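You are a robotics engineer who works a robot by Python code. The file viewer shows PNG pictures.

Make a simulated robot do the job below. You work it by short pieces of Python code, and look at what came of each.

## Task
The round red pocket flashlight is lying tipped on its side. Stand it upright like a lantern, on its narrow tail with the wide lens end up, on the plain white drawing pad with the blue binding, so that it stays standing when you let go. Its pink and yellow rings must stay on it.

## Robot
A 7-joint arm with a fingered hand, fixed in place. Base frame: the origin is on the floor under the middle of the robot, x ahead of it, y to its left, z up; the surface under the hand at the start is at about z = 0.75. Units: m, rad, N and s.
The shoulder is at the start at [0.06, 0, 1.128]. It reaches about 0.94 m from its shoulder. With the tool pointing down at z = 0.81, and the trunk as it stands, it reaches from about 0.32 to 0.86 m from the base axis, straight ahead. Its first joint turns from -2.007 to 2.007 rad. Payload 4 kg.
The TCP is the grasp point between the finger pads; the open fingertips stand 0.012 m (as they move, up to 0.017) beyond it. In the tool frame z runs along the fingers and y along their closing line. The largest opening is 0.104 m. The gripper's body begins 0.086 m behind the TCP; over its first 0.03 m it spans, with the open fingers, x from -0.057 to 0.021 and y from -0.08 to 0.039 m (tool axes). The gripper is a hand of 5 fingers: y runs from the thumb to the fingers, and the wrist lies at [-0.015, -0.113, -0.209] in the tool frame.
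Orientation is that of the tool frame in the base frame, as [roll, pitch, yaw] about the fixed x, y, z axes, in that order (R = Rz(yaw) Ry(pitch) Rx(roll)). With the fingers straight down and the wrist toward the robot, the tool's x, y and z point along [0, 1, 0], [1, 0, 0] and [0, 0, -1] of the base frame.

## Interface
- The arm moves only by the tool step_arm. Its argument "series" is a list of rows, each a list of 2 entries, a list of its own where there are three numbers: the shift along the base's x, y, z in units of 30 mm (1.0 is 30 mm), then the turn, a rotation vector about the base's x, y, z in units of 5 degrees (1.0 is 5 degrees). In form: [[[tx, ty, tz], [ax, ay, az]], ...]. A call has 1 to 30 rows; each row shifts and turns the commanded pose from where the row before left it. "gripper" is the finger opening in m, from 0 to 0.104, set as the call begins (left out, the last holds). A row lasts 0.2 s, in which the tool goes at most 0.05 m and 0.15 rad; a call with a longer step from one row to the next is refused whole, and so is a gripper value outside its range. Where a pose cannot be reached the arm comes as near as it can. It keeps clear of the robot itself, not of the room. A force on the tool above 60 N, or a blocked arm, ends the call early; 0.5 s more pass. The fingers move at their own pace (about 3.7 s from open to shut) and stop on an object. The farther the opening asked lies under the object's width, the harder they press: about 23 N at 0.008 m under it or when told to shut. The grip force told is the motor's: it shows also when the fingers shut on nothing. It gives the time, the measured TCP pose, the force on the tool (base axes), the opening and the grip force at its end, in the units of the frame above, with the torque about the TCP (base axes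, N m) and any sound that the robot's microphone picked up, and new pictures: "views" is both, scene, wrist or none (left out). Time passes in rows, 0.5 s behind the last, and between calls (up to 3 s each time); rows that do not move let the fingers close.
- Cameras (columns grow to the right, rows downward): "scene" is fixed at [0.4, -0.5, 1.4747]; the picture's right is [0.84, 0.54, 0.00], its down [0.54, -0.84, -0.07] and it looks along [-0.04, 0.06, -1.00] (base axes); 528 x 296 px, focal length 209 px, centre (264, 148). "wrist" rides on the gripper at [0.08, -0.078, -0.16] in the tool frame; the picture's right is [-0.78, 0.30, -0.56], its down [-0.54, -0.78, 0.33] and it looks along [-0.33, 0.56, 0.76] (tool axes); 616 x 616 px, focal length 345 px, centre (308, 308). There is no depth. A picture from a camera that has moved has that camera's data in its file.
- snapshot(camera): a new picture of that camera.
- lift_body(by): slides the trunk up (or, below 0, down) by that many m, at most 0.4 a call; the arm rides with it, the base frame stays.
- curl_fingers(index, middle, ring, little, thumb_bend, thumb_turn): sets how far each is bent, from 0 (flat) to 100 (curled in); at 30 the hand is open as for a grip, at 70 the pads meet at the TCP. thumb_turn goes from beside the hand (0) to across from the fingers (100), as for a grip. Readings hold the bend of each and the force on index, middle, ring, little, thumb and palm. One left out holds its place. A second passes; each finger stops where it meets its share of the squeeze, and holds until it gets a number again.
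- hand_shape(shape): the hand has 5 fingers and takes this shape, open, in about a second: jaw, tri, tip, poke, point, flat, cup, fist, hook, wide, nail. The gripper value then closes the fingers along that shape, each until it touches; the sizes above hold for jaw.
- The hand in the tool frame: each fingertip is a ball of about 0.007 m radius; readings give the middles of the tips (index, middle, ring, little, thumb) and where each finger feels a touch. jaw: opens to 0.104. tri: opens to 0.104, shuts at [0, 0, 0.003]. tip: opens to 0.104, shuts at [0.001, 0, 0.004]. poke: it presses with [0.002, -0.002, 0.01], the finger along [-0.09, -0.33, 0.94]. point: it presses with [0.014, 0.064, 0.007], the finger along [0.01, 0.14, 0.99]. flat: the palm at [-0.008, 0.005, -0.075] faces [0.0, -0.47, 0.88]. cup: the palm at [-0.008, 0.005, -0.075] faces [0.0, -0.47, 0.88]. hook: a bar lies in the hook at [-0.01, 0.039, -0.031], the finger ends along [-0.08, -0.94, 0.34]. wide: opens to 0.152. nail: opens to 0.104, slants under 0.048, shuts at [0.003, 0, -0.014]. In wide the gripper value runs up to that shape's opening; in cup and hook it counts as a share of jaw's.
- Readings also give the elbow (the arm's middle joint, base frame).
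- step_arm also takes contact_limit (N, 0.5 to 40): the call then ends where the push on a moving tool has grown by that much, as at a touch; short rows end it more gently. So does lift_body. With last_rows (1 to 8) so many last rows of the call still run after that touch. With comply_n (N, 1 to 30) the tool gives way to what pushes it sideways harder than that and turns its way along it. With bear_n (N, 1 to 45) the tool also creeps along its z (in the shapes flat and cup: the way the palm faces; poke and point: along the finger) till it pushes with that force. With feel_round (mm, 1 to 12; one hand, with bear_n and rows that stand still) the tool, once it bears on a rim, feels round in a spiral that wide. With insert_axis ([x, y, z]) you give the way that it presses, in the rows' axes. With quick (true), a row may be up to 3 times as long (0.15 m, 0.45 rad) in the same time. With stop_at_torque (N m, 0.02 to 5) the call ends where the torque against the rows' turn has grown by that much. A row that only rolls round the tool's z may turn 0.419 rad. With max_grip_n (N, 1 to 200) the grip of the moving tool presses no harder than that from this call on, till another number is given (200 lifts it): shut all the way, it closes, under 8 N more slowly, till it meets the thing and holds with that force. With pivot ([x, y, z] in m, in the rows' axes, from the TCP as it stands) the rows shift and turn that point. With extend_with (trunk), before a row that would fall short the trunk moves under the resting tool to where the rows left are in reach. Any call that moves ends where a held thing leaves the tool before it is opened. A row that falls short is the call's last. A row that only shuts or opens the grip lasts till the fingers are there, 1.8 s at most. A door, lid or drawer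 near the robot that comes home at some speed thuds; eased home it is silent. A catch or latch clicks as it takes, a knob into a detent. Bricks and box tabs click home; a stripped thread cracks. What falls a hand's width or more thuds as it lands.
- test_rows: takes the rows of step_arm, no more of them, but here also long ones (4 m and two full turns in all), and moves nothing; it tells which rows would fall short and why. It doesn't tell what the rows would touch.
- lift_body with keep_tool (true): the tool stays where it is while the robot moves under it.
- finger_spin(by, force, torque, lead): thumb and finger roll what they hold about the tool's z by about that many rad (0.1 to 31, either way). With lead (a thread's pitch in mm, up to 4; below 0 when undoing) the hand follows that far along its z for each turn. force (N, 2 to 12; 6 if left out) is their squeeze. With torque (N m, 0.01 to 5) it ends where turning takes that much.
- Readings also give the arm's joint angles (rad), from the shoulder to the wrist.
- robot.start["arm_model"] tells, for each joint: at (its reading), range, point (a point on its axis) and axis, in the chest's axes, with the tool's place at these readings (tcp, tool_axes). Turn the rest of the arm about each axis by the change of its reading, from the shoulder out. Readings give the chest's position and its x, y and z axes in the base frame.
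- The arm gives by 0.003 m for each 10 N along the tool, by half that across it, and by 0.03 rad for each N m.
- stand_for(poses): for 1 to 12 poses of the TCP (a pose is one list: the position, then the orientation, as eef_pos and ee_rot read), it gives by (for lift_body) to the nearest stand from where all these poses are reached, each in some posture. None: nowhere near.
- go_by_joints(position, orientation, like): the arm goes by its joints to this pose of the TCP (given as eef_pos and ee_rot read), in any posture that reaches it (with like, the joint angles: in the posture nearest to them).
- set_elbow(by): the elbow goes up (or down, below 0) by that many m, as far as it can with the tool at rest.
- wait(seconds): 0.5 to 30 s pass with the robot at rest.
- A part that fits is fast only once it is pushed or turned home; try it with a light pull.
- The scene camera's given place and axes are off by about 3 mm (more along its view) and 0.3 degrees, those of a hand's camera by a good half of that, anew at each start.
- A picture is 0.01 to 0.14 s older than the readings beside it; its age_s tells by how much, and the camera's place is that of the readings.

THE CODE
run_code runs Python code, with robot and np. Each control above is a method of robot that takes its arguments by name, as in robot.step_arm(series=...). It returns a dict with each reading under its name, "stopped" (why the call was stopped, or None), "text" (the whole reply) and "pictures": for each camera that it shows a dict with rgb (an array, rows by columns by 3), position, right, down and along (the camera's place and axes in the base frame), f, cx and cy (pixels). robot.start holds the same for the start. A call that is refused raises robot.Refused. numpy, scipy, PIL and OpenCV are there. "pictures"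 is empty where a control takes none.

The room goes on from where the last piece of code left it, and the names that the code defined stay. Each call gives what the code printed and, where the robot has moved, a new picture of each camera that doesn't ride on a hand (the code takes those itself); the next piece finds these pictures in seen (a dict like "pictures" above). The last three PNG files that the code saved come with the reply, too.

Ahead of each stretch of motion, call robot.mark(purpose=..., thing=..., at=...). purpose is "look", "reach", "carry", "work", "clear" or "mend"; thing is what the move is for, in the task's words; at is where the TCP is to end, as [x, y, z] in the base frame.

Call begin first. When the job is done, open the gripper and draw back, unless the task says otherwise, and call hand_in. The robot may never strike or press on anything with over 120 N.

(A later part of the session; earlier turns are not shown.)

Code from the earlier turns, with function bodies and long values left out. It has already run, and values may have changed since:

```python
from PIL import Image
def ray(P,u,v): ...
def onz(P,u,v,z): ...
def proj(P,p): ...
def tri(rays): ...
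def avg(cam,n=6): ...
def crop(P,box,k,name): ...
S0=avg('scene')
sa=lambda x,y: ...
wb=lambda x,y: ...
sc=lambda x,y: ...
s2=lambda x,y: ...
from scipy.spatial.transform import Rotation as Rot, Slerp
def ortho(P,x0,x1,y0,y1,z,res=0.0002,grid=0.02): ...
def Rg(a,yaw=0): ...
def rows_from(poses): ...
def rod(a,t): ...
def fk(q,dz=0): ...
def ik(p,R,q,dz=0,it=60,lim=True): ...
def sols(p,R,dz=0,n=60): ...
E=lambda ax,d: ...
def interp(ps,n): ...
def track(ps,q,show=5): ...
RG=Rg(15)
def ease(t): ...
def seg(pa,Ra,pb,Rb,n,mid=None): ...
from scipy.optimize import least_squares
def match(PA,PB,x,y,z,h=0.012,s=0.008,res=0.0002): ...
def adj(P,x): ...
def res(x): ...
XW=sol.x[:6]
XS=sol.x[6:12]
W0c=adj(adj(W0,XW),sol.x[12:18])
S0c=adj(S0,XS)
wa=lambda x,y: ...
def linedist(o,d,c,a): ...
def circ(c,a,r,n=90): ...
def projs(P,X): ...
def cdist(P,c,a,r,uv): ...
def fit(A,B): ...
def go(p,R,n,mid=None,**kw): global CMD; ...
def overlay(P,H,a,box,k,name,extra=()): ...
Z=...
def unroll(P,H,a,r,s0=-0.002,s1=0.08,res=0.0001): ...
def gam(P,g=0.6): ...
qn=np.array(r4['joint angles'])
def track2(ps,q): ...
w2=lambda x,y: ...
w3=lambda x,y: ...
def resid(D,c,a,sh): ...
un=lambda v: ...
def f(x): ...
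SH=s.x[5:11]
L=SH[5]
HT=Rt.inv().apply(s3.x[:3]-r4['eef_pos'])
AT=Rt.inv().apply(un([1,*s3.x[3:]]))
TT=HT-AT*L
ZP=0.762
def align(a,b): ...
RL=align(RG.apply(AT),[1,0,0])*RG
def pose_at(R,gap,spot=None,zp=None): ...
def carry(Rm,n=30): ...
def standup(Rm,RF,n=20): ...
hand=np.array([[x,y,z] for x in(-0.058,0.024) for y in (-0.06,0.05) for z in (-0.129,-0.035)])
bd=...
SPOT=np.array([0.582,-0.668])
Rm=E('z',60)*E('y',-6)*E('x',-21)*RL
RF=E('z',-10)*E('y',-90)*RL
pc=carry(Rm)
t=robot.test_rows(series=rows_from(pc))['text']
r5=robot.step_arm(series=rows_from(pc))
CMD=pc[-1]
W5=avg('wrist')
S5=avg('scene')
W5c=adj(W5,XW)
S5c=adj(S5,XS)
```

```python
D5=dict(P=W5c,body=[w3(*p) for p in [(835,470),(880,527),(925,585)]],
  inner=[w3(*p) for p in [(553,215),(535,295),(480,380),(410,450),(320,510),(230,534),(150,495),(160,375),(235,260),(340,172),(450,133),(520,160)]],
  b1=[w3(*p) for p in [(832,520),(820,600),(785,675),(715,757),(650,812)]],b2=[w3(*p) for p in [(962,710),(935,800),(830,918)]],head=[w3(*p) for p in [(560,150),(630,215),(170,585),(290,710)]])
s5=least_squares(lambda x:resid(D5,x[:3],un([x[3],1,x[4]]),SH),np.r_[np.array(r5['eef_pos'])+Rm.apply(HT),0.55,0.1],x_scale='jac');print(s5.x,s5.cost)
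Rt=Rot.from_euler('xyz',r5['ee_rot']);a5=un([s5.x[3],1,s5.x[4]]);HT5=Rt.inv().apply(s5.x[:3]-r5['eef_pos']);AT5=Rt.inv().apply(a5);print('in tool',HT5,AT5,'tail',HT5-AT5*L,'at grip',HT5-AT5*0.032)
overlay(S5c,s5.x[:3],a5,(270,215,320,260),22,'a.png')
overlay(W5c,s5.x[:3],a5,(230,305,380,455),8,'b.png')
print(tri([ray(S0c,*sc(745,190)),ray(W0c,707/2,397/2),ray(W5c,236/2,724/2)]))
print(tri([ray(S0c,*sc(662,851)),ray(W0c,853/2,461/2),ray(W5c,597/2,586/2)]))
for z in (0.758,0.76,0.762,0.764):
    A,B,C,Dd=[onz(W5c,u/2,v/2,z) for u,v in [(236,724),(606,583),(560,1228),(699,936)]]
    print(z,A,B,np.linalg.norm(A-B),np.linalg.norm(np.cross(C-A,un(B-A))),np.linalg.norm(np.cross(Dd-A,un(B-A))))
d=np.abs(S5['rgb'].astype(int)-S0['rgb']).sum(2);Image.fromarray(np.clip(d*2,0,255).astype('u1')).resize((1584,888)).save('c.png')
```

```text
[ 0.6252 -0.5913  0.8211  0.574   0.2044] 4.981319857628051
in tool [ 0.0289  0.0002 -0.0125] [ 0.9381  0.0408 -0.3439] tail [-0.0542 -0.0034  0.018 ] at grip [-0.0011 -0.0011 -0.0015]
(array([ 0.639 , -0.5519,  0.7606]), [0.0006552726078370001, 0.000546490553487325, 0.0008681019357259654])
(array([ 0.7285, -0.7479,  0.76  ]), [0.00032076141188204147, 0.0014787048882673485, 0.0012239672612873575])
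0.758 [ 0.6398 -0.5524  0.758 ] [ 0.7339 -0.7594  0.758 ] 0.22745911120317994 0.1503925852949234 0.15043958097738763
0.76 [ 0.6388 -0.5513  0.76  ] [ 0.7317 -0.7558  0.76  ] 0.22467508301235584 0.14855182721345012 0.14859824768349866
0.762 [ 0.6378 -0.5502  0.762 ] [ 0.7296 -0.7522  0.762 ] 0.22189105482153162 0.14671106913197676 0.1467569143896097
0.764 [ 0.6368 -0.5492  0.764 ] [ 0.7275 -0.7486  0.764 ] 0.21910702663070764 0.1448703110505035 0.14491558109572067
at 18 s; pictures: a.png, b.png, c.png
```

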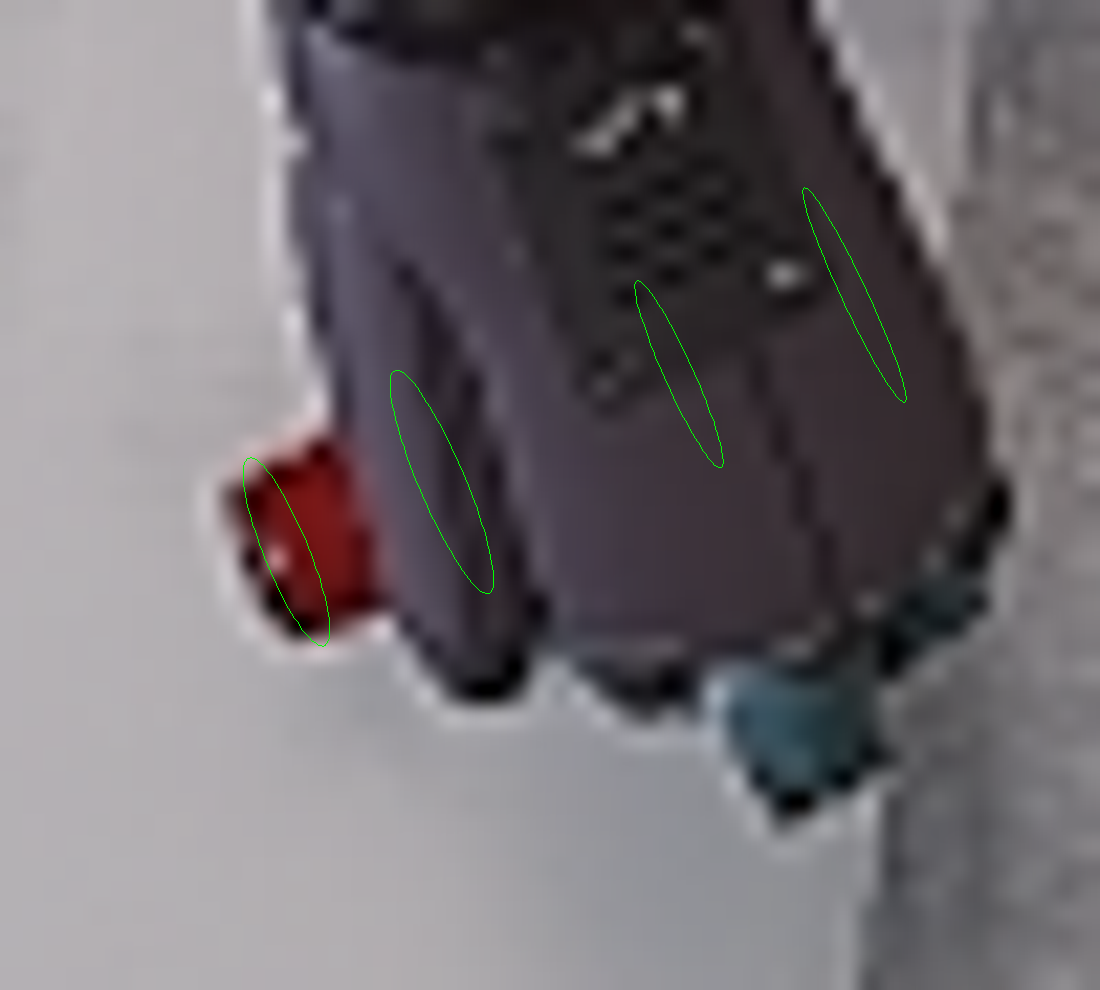

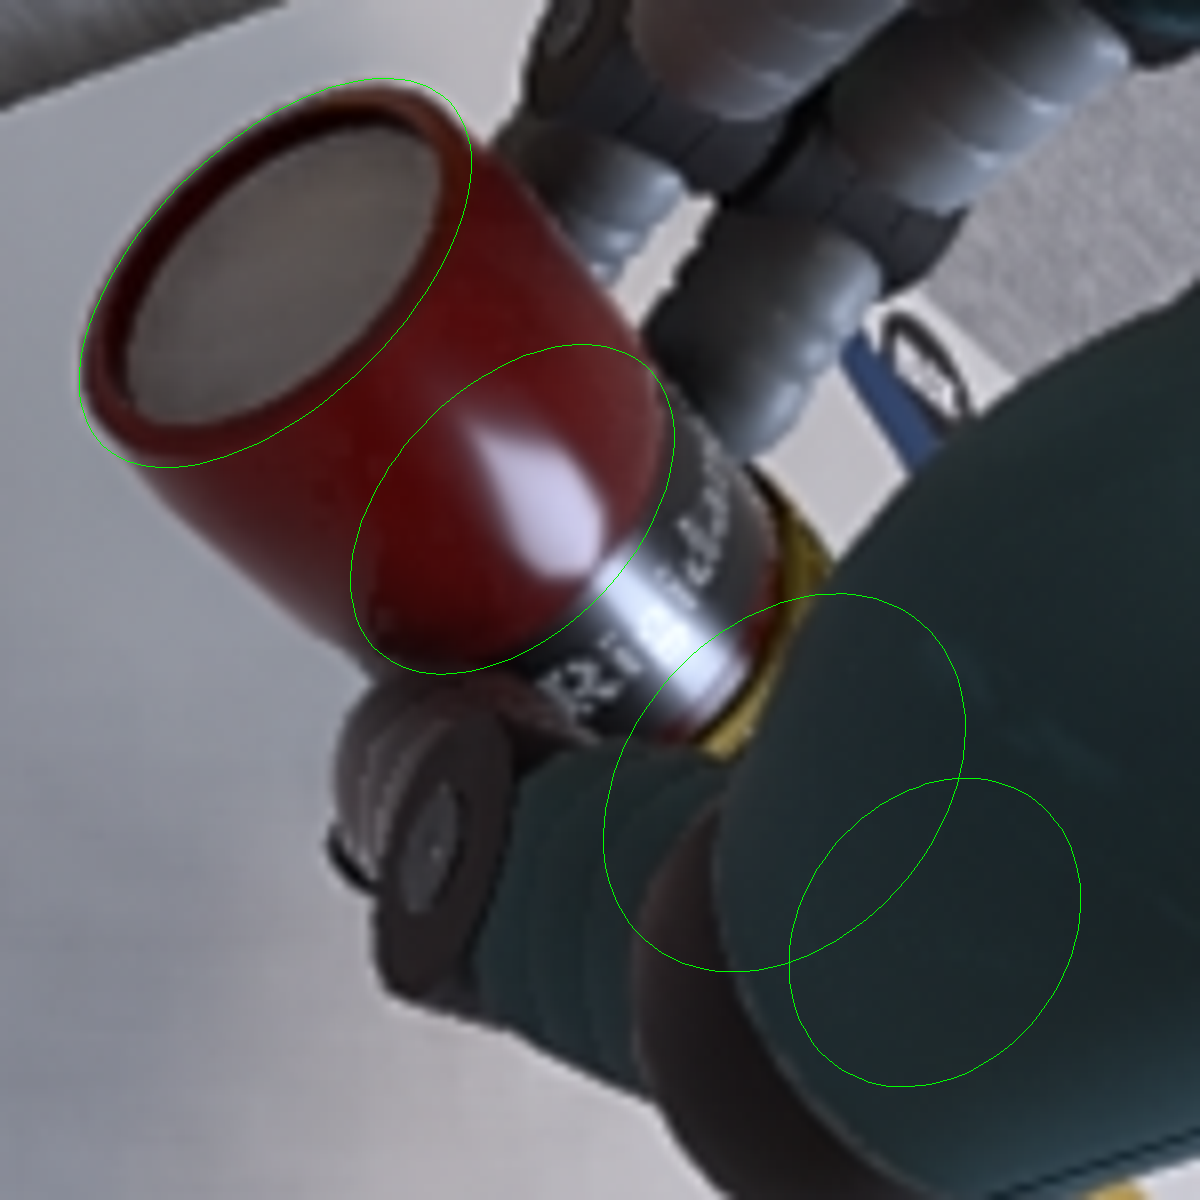

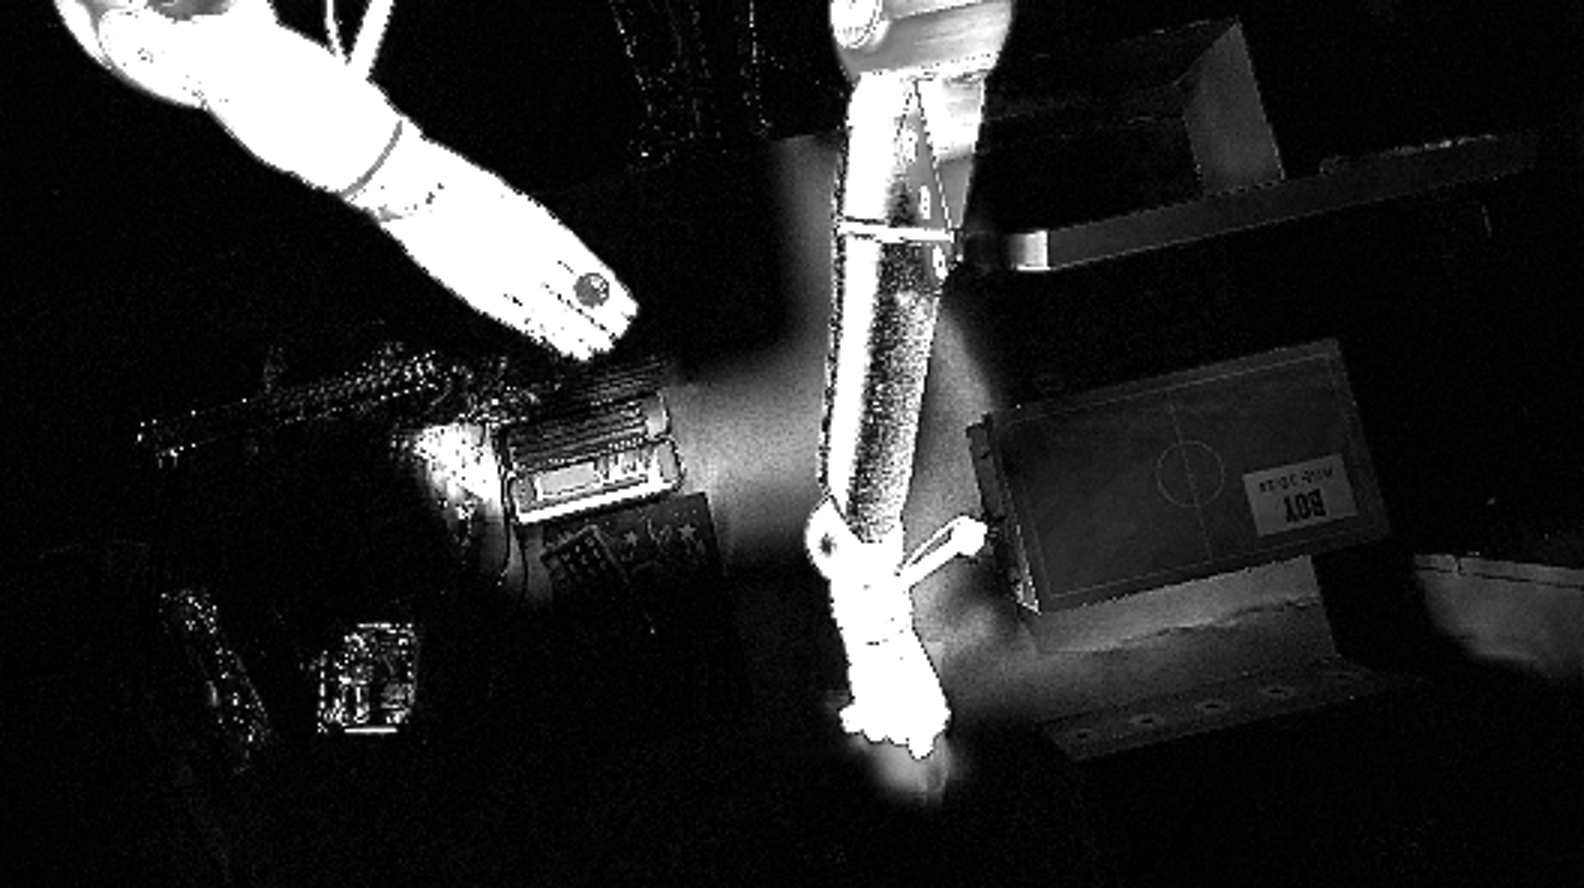

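```python
AT=AT5;HT=HT5;L=0.091;TT=HT-AT*L;ZP=0.7605
RF=align(RF.apply(AT),[0,0,1])*RF
tail0=CMD[0]+CMD[1].apply(TT);print(tail0)
SP1=np.array([0.590,-0.668])
n=22;rv=(RF*Rm.inv()).as_rotvec();a0=Rm.apply(AT);g0=tail0[2]-ZP-0.0133*np.sqrt(1-a0[2]**2)
pu=[pose_at(Rot.from_rotvec(rv*ease(i/n))*Rm,0.006+(g0-0.006)*(1-ease(min(1,i/7))),tail0[:2]+(SP1-tail0[:2])*ease(i/n)) for i in range(n+1)]
assert np.allclose(pu[0][0],CMD[0])
qs,em=track2(pu,r5['joint angles'])
cam=min(bd(p+R.apply([0.08,-0.078,-0.16])) for p,R in pu);low=min((p+R.apply(hand))[:,2].min() for p,R in pu)
print(em,cam,low,qs[::4].round(2))
t=robot.test_rows(series=rows_from(pu))['text'];print(t)
assert t.startswith('every') and cam>0.07 and low>0.772
r6=robot.step_arm(series=rows_from(pu));CMD=pu[-1];print(r6['stopped'],r6['text']);print(CMD[0],CMD[1].as_euler('xyz'))
W6=avg('wrist');S6=avg('scene');W6c=adj(W6,XW);S6c=adj(S6,XS)
Image.fromarray(W6['rgb']).resize((1232,1232),Image.LANCZOS).save('w.png')
Rt=Rot.from_euler('xyz',r6['ee_rot']);H6=np.array(r6['eef_pos'])+Rt.apply(HT);a6=Rt.apply(AT);print(H6,a6)
overlay(S6c,H6,a6,(262,215,312,265),20,'a.png')
crop(gam(W6),(230,305,350,415),10,'b.png')
```

```text
[ 0.5801 -0.668   0.8057]
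4.792070778419849e-06 0.081868921467312 0.7812608915205299 [[ 0.74  1.55 -0.52  0.6  -1.23 -0.31  1.46]
 [ 0.77  1.59 -0.47  0.56 -1.14 -0.3   1.46]
 [ 0.83  1.61 -0.36  0.53 -0.94 -0.31  1.48]
 [ 0.89  1.63 -0.23  0.53 -0.67 -0.34  1.5 ]
 [ 0.94  1.66 -0.11  0.53 -0.44 -0.37  1.54]
 [ 0.96  1.68 -0.04  0.52 -0.3  -0.4   1.58]]
every row is in reach
fingertips at the last pose, as now bent (base frame): [[0.595, -0.691, 0.835], [0.588, -0.689, 0.818], [0.524, -0.654, 0.826], [0.514, -0.65, 0.816], [0.598, -0.653, 0.826]]
None time: 23.2
eef_pos: [0.5913, -0.6699, 0.8253]
ee_rot: [3.025, -1.213, -0.062]
contact_force: [-0.1, 0.1, 0.0]
moment: [0.03, 0.01, 0.0]
width: 0.0246
grip_force: 13.8
shape: tri
bend: [60.0, 61.0, 100.0, 100.0, 62.0, 100.0]
finger forces: [7.2, 5.1, 0.0, 0.1, 12.1, 0.1]
fingertips: [[0.0096, 0.0204, 0.004], [-0.0086, 0.0194, 0.0042], [-0.025, -0.0036, -0.0654], [-0.0373, -0.0062, -0.0708], [0.0001, -0.018, 0.0034]]
touch: [[0.0089, 0.0154, 0.004], [-0.0099, 0.0149, 0.0056], -, -, [-0.0004, -0.013, 0.0029]]
joint angles: [0.962, 1.674, -0.052, 0.539, -0.283, -0.408, 1.604]
elbow: [0.2576, -0.2848, 1.0932]
joints allow a turn about the tool's z of: [1.047, -0.349]
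trunk travel left (down, up): [-0.708, 0.282]
chest position: [0.0019, -0.0018, 1.1269]
chest axes: [[1.0, 0.0, -0.0014], [0.0, 1.0, 0.0016], [0.0014, -0.0016, 1.0]]
[ 0.5916 -0.6694  0.8261] [ 3.0236 -1.2172 -0.0618]
[ 0.5899 -0.6685  0.8567] [ 0.0041 -0.0007  1.    ]
at 23 s; pictures: scene, w.png, a.png, b.png
```

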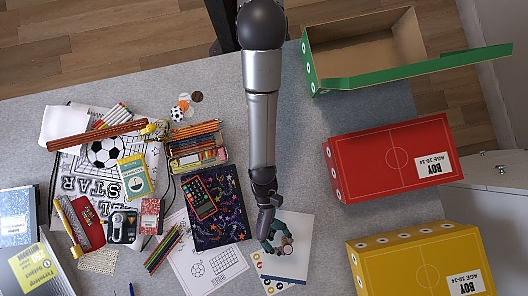

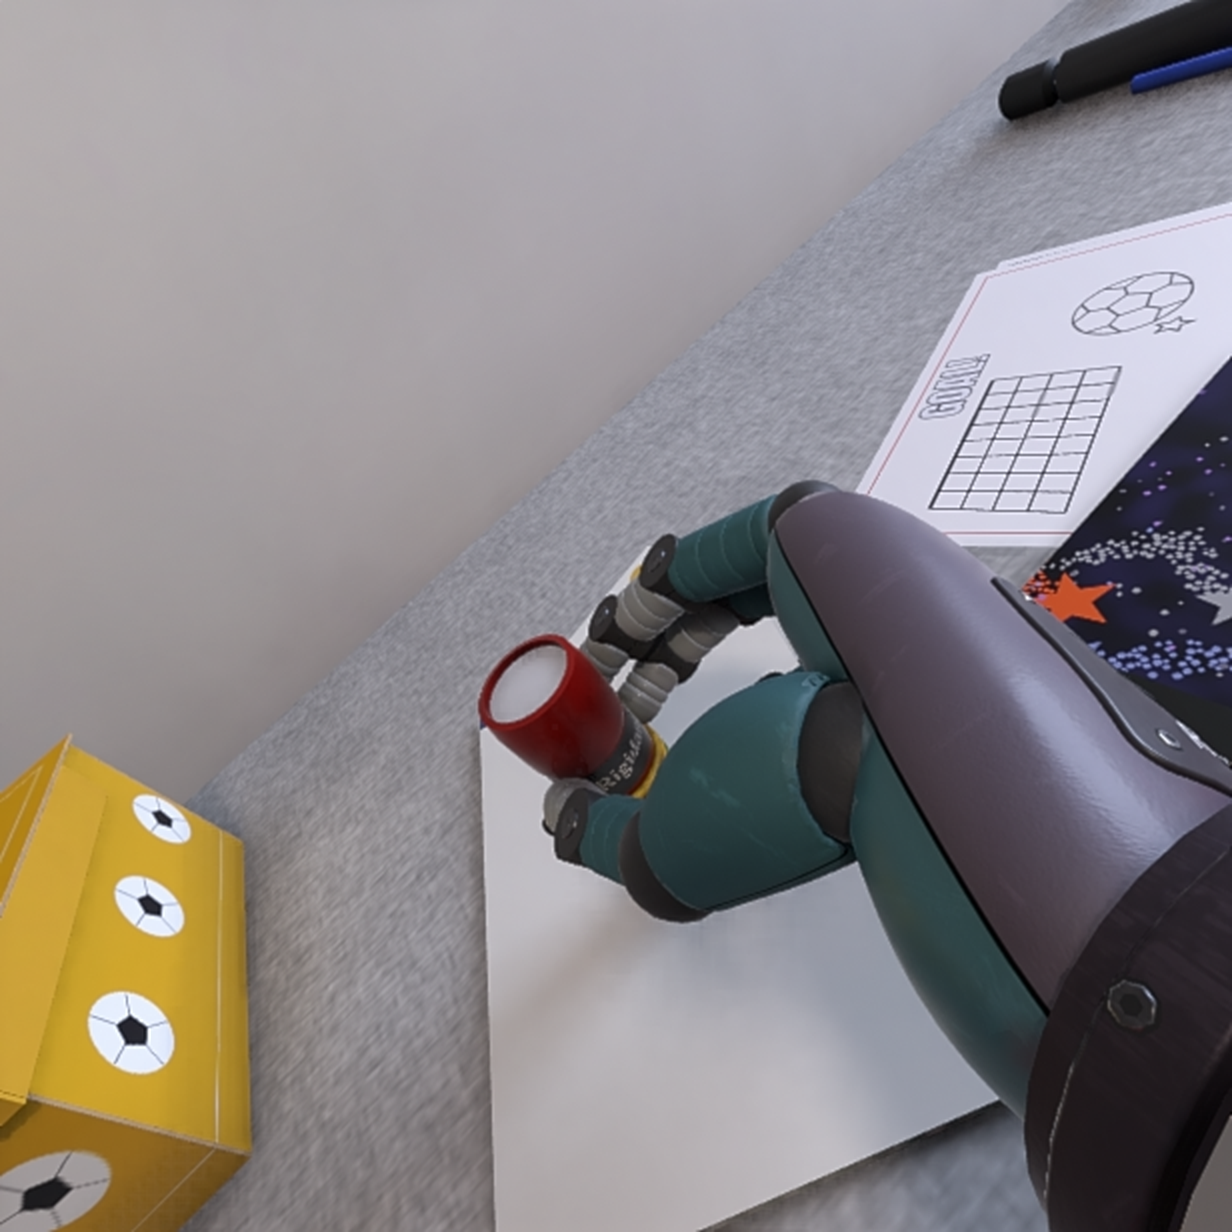

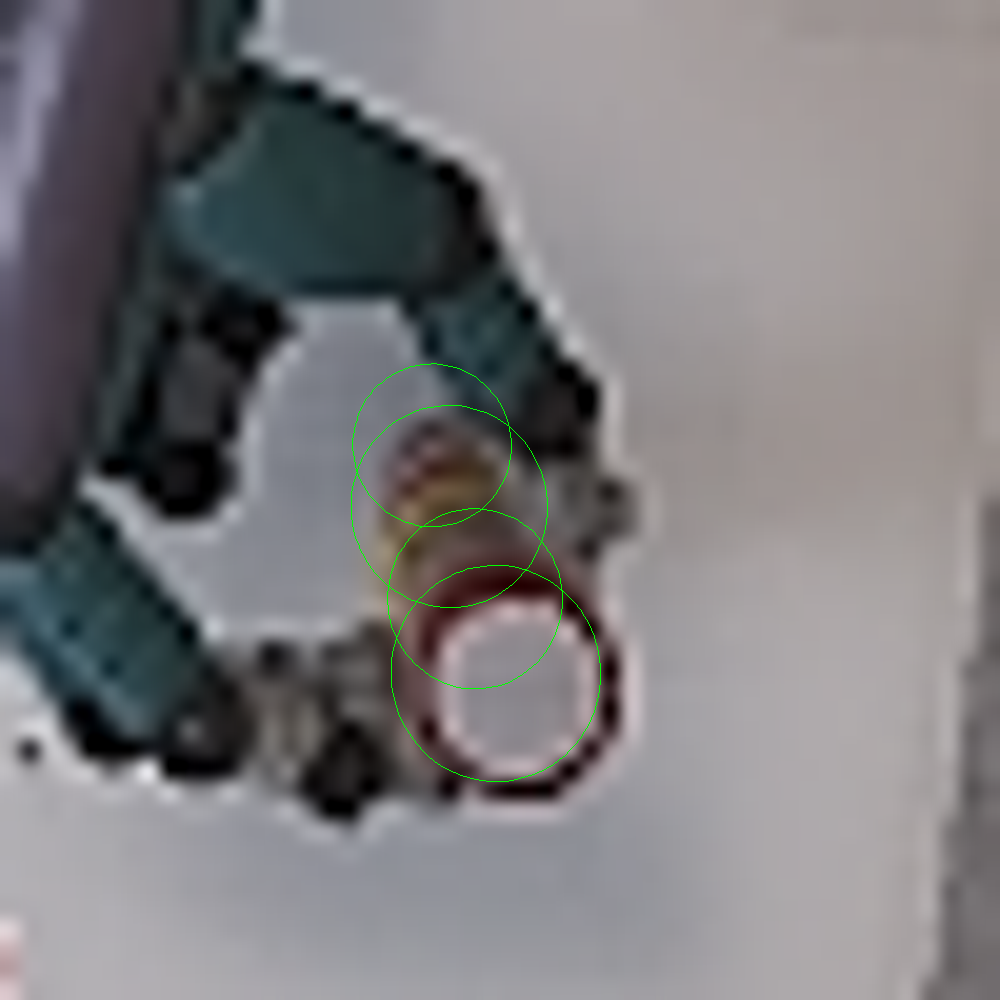

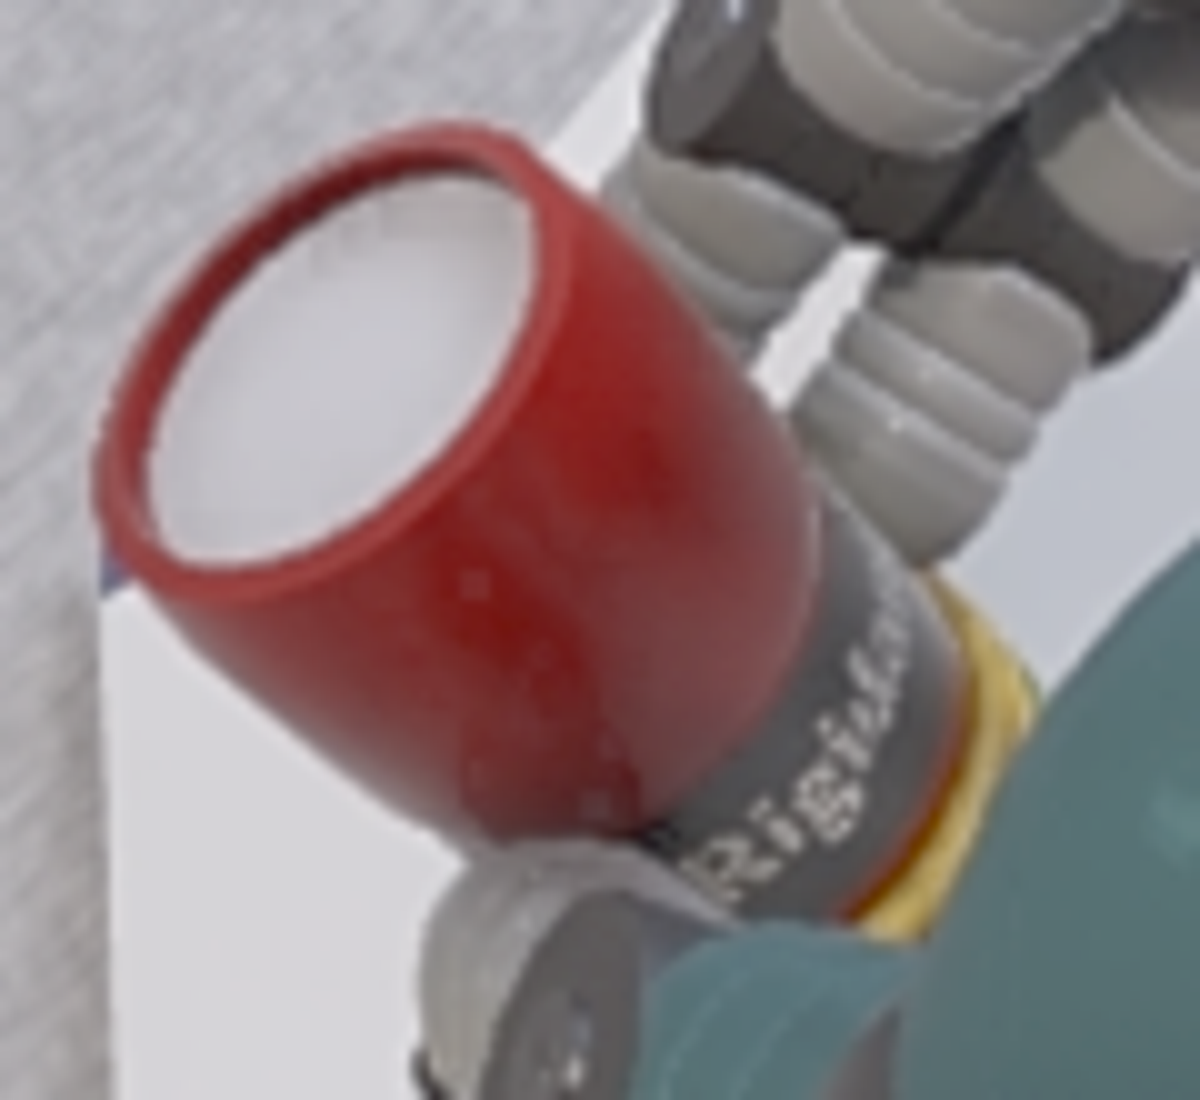

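```python
D6=dict(P=W6c,body=[w3(*p) for p in [(822,468),(870,525),(918,580)]],
  inner=[w3(*p) for p in [(537,235),(522,310),(470,410),(400,485),(310,545),(220,570),(145,520),(150,405),(225,285),(330,195),(440,152),(505,178)]],
  b1=[w3(*p) for p in [(823,525),(812,600),(778,685),(712,765),(650,825)]],b2=[w3(*p) for p in [(958,700),(930,785),(885,858),(835,912)]],head=[w3(*p) for p in [(550,165),(620,228),(170,615),(290,730)]])
s6=least_squares(lambda x:resid(D6,x[:3],un([x[3],x[4],1]),SH),np.r_[H6,0,0],x_scale='jac');print(s6.x,s6.cost,np.sqrt(np.diag(np.linalg.inv(s6.jac.T@s6.jac)))*0.6)
a6=un([*s6.x[3:],1]);H6=s6.x[:3]
print(Rt.inv().apply(H6-r6['eef_pos']),Rt.inv().apply(a6))
overlay(W6c,H6,a6,(230,305,380,455),8,'b.png')
S6=avg('scene',16)
im=Image.fromarray(S6['rgb']).crop((274,228,300,260));Image.fromarray(np.hstack([np.array(im.resize((26*28,32*28),m)) for m in (Image.NEAREST,Image.LANCZOS)])).save('a.png')
print(tri([ray(S6c,262+517/20,215+688/20),ray(W6c,*w3(345,370))]))
```

```text
[ 0.5941 -0.6681  0.8569  0.0078  0.0414] 3.7752862327703083 [0.0005 0.0005 0.0005 0.0072 0.0074]
[ 0.0305 -0.0009 -0.0087] [ 0.9377 -0.0014 -0.3475]
(array([ 0.5942, -0.6688,  0.8553]), [0.0003395710421047282, 0.000339571042104725])
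at 23 s; pictures: b.png, a.png
```

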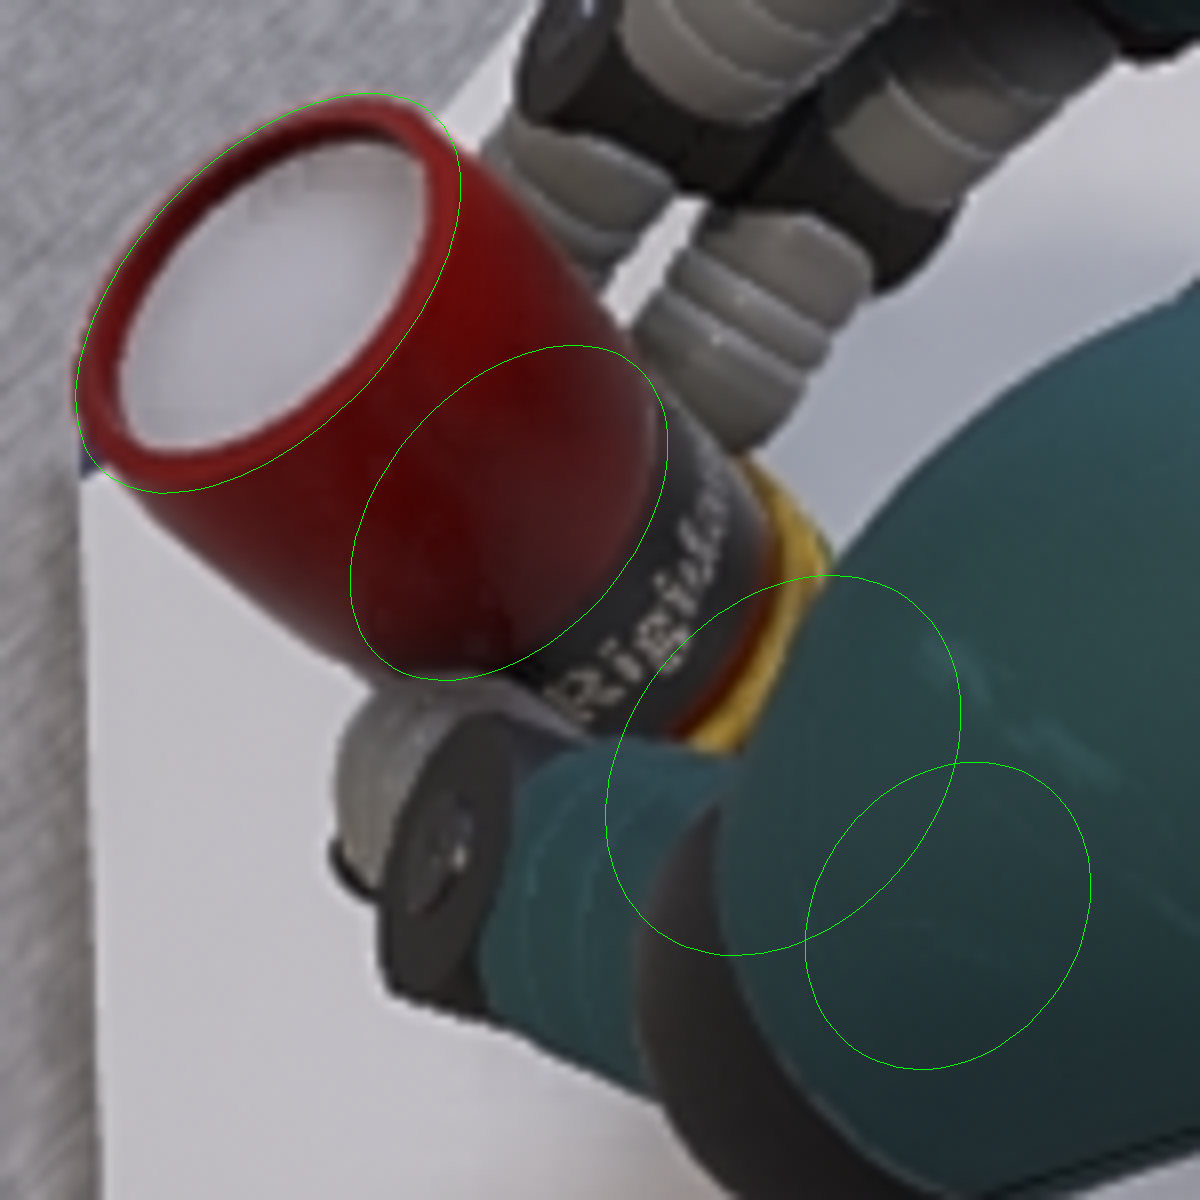

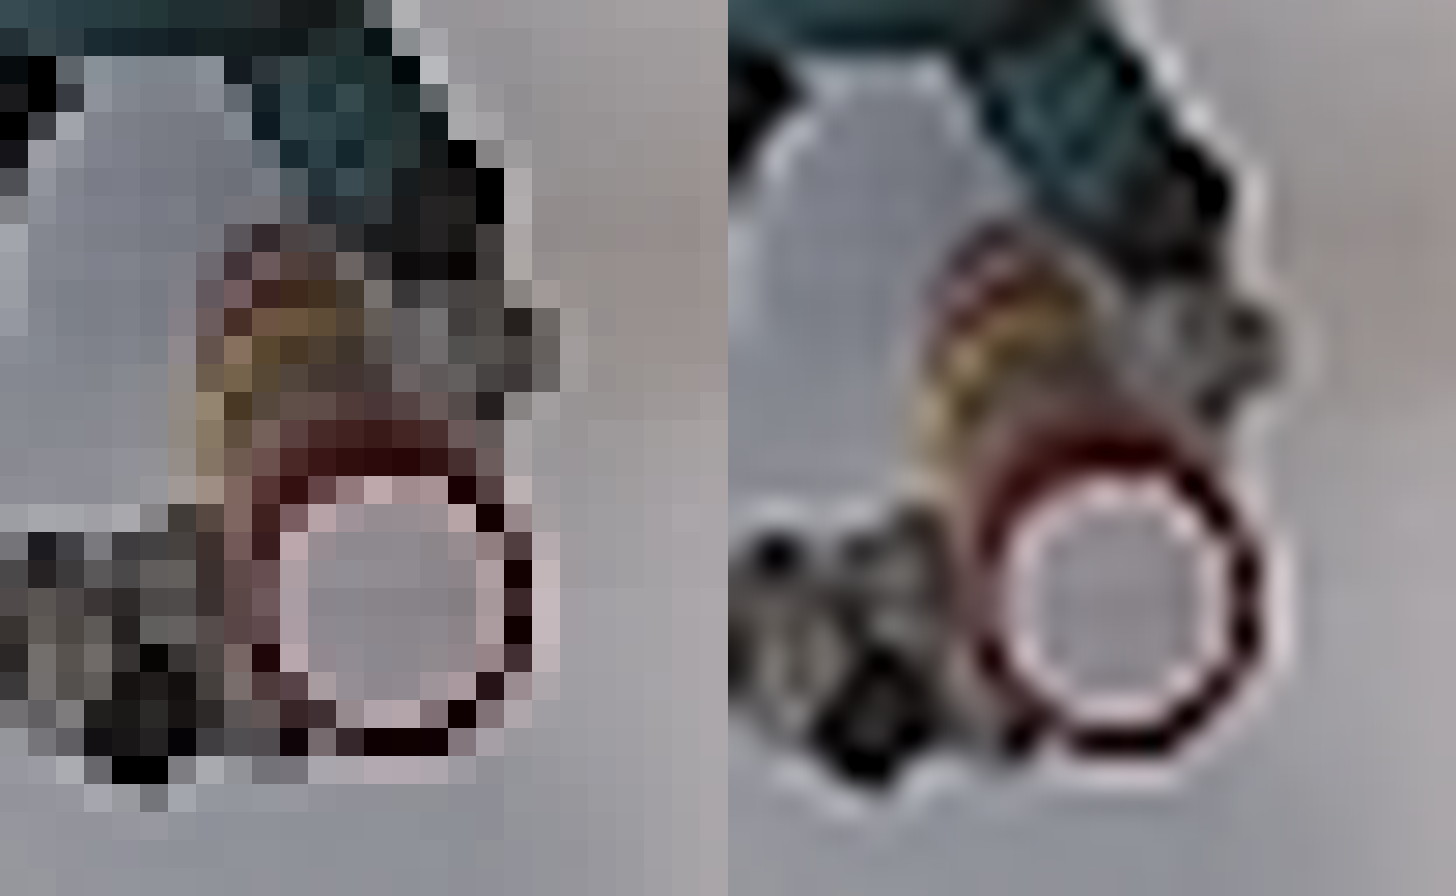

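```python
cor=np.degrees(align(a6,[0,0,1]).as_rotvec())/5
rows=[[[0,0,-0.001/0.03],(cor/3).tolist()] for _ in range(3)]+[[[0,0,-0.0008/0.03],[0,0,0]] for _ in range(10)]
robot.mark(purpose='carry',thing='red pocket flashlight',at=[0.5916,-0.6694,0.819])
r7=robot.step_arm(series=rows,contact_limit=2.0);print(r7['stopped'],r7['text'])
W7=avg('wrist');S7=avg('scene');W7c=adj(W7,XW);S7c=adj(S7,XS)
crop(gam(W7),(230,305,350,415),10,'b.png');crop(S7,(262,215,312,265),20,'a.png')
```

```text
stopped in row 13: the force on the tool changed by as much as was asked; the commanded pose now lies on the row's line, as far along as the tool got time: 26.2
eef_pos: [0.5921, -0.6703, 0.8176]
ee_rot: [3.138, -1.214, -0.164]
contact_force: [-0.6, 0.9, 1.7]
moment: [-0.01, 0.0, -0.01]
width: 0.0242
grip_force: 14.2
shape: tri
bend: [60.0, 61.0, 100.0, 100.0, 62.0, 100.0]
finger forces: [7.4, 4.5, 0.0, 0.0, 12.1, 0.0]
fingertips: [[0.0077, 0.0215, 0.0041], [-0.0085, 0.0193, 0.0034], [-0.025, -0.0036, -0.0654], [-0.0373, -0.0062, -0.0708], [0.0018, -0.0175, 0.002]]
touch: [[0.0088, 0.0159, 0.0037], [-0.0108, 0.0149, 0.0052], -, -, [0.0008, -0.0131, 0.0026]]
joint angles: [0.97, 1.689, -0.031, 0.517, -0.34, -0.377, 1.665]
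elbow: [0.2586, -0.2874, 1.0842]
joints allow a turn about the tool's z of: [0.873, -0.349]
trunk travel left (down, up): [-0.707, 0.283]
chest position: [0.002, -0.0012, 1.1276]
chest axes: [[1.0, 0.0, -0.0013], [0.0, 1.0, 0.0014], [0.0013, -0.0014, 1.0]]
heard: click
stopped in row 13: the force on the tool changed by as much as was asked; the commanded pose now lies on the row's line, as far along as the tool got
at 26 s; pictures: scene, b.png, a.png
```

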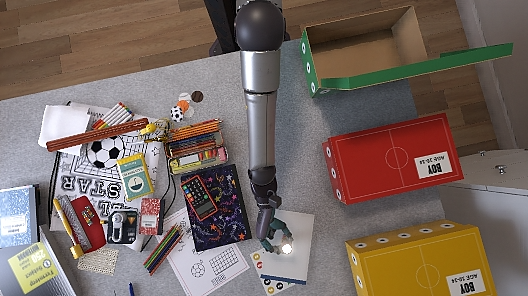

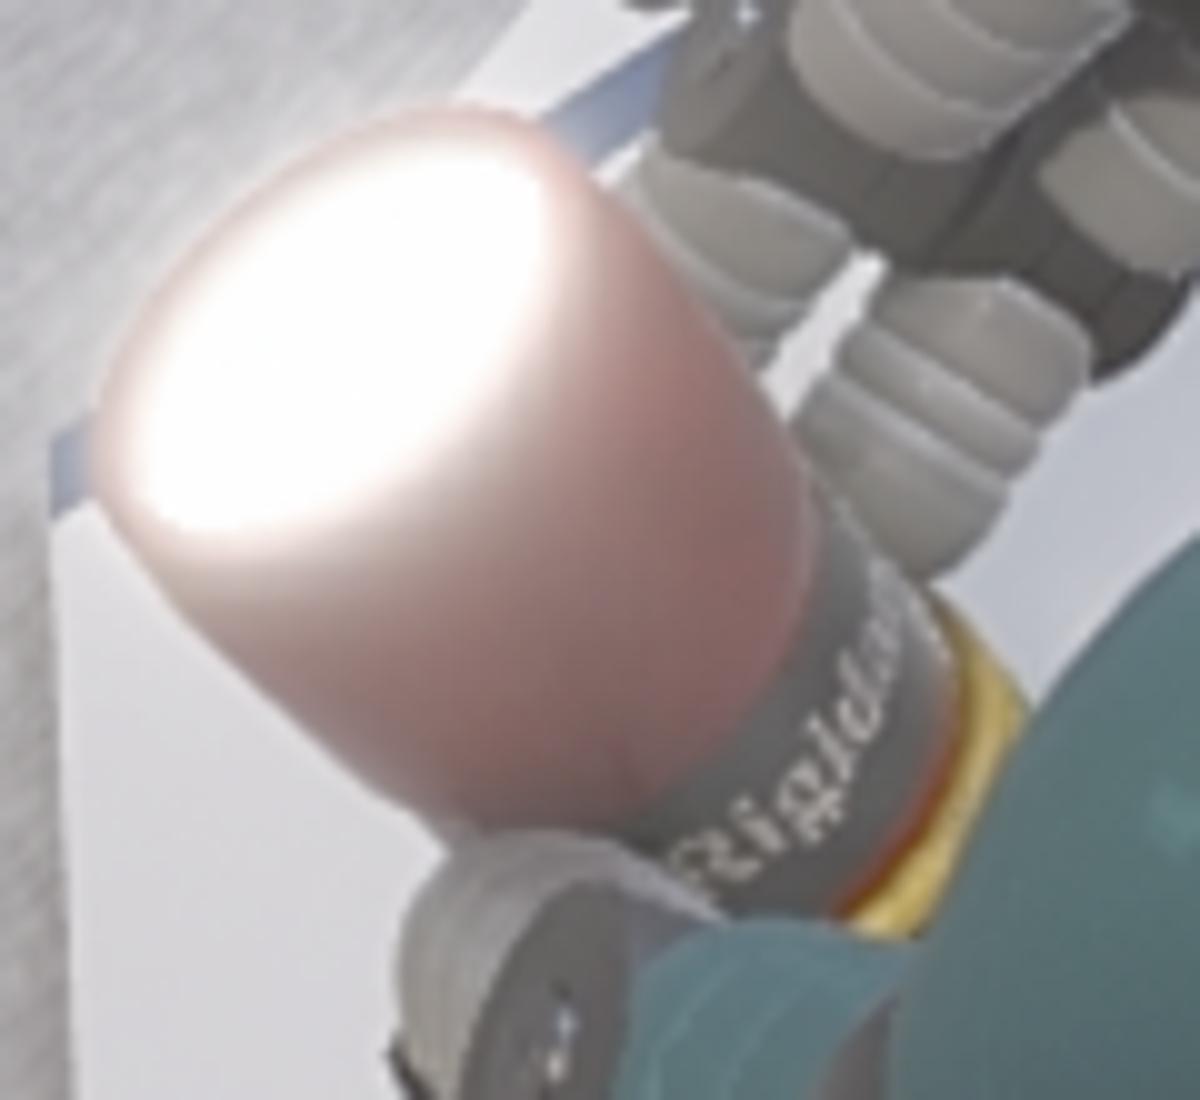

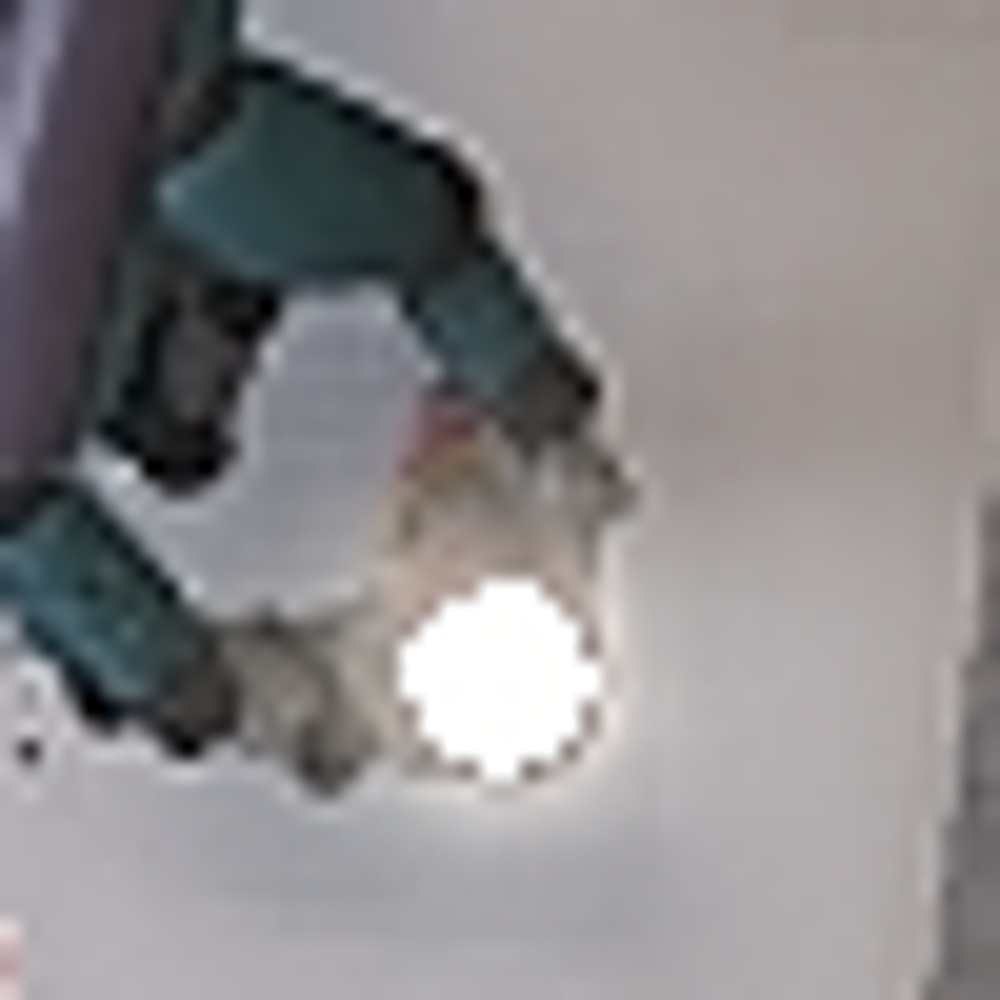

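```python
robot.mark(purpose='mend',thing='red pocket flashlight',at=[0.592,-0.670,0.821])
r8=robot.step_arm(series=[[[0,0,0.0011/0.03],[0,0,0]]]*3+[Z]*3);print(r8['stopped'],r8['text'])
W8=avg('wrist');S8=avg('scene');W8c=adj(W8,XW);S8c=adj(S8,XS)
crop(gam(W8),(230,305,350,415),10,'b.png');crop(S8,(262,215,312,265),20,'a.png')
```

```text
None time: 27.6
eef_pos: [0.5914, -0.6689, 0.8219]
ee_rot: [3.138, -1.214, -0.164]
contact_force: [0.2, -0.4, 0.5]
mean force: [0.67, 0.24, -0.61]
moment: [0.03, -0.04, 0.04]
width: 0.0242
grip_force: 14.6
shape: tri
bend: [60.0, 61.0, 100.0, 100.0, 62.0, 100.0]
finger forces: [6.9, 5.2, 0.0, 0.0, 12.3, 0.0]
fingertips: [[0.008, 0.0198, 0.0035], [-0.0085, 0.0193, 0.0034], [-0.025, -0.0036, -0.0654], [-0.0373, -0.0062, -0.0708], [-0.0008, -0.0181, 0.0026]]
touch: [[0.0086, 0.0162, 0.0048], [-0.0107, 0.0146, 0.0053], -, -, [0.0003, -0.0127, 0.0024]]
joint angles: [0.969, 1.677, -0.031, 0.534, -0.335, -0.382, 1.66]
elbow: [0.2571, -0.2853, 1.0903]
joints allow a turn about the tool's z of: [1.047, -0.349]
trunk travel left (down, up): [-0.707, 0.283]
chest position: [0.0022, -0.0014, 1.1276]
chest axes: [[1.0, 0.0, -0.0014], [0.0, 1.0, 0.0015], [0.0014, -0.0015, 1.0]]
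at 28 s; pictures: scene, b.png, a.png
```

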